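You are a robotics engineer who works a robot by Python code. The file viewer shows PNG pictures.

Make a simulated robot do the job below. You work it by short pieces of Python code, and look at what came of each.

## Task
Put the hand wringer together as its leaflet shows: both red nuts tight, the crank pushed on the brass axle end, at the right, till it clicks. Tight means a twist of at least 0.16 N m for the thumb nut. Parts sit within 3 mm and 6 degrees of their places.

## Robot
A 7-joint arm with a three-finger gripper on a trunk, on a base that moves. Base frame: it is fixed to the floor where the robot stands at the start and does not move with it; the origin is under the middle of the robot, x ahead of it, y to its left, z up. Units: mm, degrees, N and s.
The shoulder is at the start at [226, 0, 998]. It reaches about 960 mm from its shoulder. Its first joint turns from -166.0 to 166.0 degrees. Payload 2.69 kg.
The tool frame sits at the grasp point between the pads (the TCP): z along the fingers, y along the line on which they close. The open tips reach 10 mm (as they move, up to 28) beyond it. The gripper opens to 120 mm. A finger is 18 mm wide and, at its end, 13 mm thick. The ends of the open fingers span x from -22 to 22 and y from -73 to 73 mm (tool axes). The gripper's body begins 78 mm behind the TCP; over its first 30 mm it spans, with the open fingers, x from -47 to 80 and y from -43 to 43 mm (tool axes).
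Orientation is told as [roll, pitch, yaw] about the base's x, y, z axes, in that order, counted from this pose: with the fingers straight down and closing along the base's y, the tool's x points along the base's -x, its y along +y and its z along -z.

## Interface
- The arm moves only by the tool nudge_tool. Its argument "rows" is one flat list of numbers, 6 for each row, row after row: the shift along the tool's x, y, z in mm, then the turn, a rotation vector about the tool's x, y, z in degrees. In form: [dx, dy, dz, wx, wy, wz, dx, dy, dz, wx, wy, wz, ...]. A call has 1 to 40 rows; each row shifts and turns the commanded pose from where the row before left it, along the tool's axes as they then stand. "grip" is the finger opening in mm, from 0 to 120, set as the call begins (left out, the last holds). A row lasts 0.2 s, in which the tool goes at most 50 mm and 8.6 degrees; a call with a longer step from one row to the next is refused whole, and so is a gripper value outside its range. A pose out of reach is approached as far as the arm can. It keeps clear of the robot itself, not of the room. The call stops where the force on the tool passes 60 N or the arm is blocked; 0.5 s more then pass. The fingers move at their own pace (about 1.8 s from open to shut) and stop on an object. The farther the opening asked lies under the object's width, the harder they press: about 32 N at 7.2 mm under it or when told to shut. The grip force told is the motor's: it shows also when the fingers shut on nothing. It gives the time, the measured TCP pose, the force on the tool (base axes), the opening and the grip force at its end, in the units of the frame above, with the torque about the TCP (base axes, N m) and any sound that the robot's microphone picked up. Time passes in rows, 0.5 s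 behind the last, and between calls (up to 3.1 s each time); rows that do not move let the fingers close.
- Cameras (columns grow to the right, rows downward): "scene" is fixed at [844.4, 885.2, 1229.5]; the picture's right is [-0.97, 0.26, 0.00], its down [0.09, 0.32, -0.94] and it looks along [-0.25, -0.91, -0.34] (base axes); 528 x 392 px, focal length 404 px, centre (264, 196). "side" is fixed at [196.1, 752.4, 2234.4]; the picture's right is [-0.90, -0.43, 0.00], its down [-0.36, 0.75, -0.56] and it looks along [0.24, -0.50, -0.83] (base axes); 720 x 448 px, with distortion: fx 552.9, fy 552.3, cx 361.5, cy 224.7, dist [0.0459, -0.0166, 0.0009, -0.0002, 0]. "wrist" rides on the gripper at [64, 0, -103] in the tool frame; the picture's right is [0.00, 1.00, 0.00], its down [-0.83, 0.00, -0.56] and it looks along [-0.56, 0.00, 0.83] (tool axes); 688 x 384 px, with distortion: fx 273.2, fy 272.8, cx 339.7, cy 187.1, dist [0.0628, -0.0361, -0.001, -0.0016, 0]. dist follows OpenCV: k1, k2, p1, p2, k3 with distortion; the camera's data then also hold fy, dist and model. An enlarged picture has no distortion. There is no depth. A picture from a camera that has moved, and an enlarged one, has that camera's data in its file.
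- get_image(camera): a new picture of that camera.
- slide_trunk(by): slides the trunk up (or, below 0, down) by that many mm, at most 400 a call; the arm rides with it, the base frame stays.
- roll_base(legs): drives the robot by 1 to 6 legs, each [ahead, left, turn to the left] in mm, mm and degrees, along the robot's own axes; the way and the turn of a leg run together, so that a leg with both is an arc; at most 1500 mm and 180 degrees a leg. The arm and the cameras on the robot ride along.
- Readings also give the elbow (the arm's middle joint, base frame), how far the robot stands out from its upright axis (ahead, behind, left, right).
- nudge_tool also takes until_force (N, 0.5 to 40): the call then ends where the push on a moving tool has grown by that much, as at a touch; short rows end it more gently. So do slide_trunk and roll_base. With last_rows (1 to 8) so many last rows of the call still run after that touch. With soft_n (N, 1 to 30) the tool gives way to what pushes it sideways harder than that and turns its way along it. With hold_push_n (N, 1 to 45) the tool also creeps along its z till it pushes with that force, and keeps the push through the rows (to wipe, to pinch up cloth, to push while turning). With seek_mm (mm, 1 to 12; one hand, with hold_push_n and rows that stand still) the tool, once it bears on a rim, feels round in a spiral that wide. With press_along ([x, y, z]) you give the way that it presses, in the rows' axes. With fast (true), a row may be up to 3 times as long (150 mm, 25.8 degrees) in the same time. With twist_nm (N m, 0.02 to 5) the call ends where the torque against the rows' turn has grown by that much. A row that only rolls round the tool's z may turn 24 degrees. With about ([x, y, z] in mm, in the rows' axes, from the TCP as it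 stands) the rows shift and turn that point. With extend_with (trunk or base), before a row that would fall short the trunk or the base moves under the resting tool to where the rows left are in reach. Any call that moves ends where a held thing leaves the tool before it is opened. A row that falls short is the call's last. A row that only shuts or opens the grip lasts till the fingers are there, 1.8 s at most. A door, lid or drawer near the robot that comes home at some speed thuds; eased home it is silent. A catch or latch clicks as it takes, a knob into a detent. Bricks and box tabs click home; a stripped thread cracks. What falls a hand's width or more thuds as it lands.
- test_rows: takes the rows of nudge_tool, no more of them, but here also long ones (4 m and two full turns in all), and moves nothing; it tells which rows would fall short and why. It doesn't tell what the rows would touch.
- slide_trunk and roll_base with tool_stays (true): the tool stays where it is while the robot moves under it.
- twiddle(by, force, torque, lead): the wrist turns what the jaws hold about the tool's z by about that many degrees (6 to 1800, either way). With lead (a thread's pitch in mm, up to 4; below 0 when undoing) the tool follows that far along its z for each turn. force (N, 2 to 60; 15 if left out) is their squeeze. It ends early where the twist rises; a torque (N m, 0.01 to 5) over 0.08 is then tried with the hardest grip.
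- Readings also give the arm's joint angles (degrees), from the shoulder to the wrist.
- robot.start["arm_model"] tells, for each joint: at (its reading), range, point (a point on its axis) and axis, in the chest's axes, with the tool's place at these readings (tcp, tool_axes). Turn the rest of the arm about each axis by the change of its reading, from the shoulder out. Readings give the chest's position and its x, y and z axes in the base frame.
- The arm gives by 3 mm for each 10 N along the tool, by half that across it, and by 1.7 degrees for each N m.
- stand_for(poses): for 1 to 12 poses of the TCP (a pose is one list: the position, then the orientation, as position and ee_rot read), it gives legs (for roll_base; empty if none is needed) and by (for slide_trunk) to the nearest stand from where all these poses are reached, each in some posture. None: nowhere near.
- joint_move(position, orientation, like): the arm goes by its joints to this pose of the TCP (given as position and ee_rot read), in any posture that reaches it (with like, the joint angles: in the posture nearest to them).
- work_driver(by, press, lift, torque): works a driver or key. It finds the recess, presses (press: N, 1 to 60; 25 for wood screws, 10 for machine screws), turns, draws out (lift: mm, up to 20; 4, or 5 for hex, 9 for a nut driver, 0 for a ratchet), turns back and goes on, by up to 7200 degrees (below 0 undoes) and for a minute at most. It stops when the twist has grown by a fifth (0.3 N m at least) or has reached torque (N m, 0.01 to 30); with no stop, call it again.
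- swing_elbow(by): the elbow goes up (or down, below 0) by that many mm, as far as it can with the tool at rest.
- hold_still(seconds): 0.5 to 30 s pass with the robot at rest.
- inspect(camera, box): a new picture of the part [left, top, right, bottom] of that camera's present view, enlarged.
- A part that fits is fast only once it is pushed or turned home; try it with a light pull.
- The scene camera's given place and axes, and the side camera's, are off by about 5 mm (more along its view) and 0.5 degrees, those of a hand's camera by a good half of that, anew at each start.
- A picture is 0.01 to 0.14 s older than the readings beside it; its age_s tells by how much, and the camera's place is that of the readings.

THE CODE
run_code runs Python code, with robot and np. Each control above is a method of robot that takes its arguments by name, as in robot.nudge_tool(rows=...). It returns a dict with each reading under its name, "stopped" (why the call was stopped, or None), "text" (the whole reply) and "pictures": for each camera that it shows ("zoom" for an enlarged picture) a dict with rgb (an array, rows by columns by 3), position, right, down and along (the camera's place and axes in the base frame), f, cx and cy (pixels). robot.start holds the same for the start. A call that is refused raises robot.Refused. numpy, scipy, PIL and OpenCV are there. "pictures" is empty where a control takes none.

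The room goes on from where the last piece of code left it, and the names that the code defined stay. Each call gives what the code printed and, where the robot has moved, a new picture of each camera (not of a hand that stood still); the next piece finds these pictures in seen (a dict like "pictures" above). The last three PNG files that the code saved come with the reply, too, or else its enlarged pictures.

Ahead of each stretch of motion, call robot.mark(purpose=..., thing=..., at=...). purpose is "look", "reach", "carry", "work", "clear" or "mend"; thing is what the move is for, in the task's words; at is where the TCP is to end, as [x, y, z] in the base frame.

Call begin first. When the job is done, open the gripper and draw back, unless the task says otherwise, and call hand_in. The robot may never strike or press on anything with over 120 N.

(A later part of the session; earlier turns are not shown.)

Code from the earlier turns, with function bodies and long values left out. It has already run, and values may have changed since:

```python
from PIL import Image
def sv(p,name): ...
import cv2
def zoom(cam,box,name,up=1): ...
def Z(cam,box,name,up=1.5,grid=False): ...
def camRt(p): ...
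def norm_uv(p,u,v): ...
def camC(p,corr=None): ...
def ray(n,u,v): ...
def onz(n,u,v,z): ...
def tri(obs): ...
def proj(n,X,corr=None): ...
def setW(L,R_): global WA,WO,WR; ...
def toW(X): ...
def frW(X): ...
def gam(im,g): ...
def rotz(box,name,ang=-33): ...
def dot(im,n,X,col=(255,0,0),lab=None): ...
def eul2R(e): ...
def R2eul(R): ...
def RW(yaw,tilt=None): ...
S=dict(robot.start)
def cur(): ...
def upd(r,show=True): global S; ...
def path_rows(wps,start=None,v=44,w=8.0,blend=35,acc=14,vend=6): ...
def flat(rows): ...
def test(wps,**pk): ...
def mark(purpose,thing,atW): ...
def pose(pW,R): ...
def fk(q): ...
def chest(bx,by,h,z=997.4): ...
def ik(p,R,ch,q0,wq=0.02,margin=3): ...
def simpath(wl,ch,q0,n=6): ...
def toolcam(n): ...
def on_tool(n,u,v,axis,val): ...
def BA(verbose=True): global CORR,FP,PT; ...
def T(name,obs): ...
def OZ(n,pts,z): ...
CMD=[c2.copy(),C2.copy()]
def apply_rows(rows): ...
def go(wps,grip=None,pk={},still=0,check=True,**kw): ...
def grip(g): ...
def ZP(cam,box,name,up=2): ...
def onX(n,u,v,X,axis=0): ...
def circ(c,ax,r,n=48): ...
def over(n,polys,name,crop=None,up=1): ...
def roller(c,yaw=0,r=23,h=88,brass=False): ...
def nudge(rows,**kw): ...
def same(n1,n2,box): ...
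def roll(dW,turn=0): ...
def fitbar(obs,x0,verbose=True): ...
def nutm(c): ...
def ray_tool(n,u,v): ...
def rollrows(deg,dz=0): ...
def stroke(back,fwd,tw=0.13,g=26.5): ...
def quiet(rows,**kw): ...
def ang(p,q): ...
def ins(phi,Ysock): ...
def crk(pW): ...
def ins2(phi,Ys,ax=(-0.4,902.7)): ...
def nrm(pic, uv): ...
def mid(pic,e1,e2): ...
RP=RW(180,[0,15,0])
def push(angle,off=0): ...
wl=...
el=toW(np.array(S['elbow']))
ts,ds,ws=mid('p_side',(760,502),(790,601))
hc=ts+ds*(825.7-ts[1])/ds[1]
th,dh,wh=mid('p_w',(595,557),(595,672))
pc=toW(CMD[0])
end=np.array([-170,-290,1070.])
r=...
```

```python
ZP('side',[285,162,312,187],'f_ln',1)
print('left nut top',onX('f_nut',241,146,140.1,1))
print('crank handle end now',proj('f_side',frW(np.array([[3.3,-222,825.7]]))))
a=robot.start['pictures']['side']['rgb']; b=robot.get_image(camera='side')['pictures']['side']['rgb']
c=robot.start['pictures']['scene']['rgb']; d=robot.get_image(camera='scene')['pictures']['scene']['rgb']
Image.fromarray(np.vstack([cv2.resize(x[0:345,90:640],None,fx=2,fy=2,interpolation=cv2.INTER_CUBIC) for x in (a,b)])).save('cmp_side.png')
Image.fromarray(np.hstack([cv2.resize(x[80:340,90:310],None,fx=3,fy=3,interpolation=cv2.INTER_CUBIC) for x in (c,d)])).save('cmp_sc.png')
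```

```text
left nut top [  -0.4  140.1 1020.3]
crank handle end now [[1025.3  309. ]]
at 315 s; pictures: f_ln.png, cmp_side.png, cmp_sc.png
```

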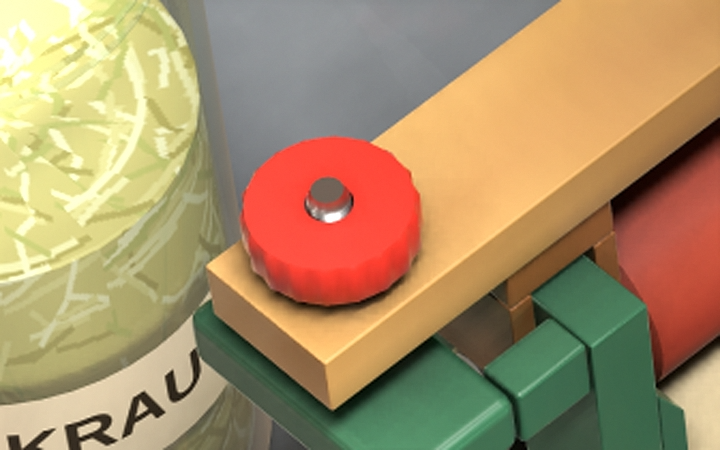

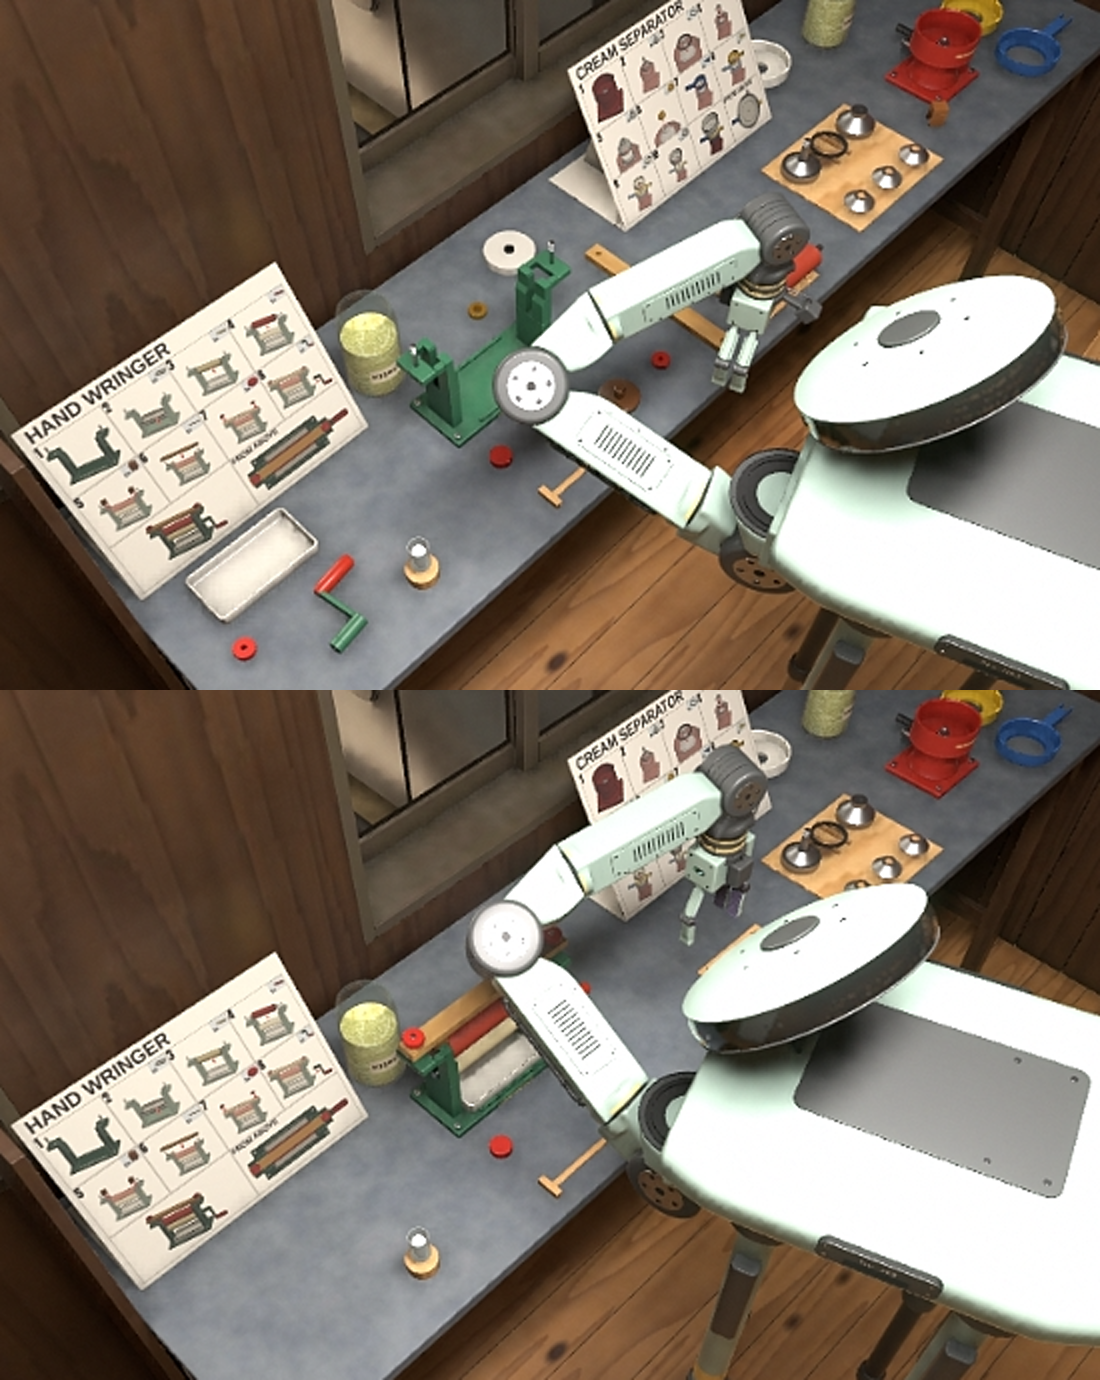

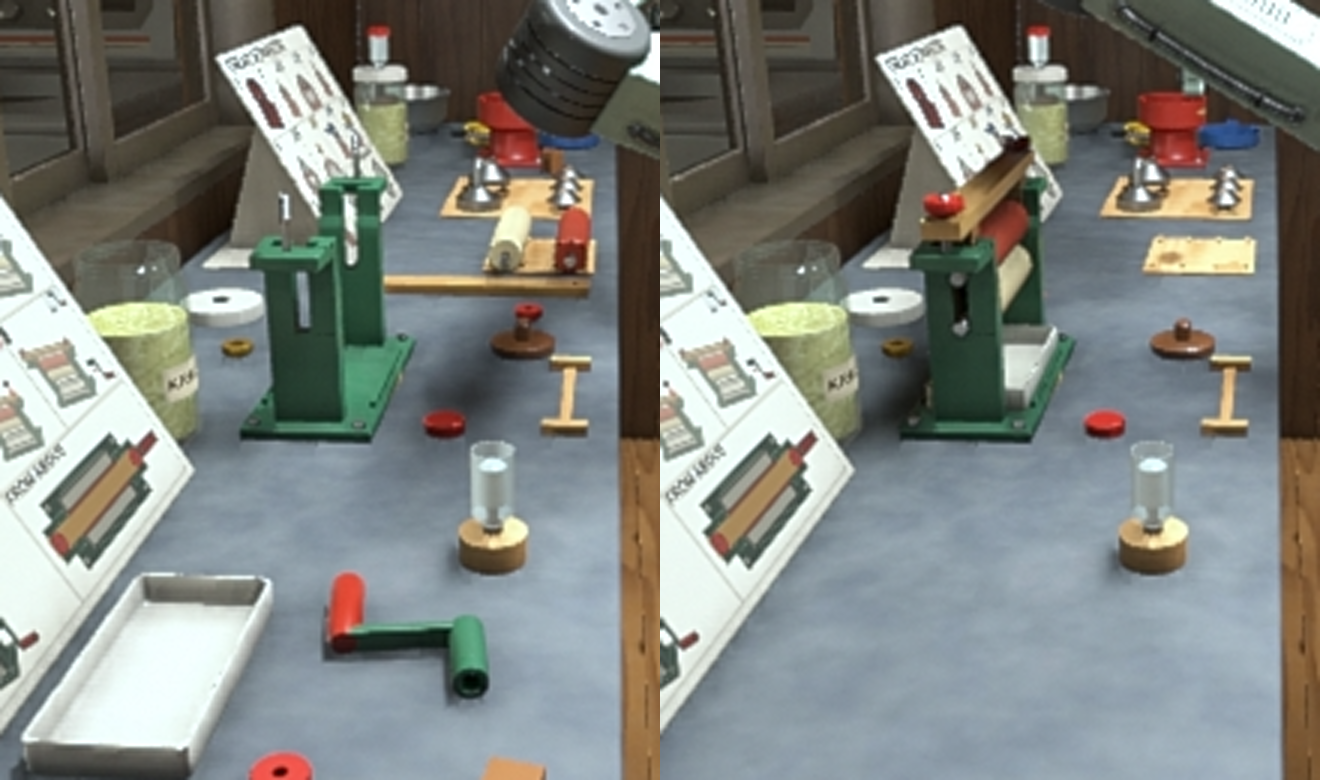

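Request:
hand_in()

```text
Handed in.
```

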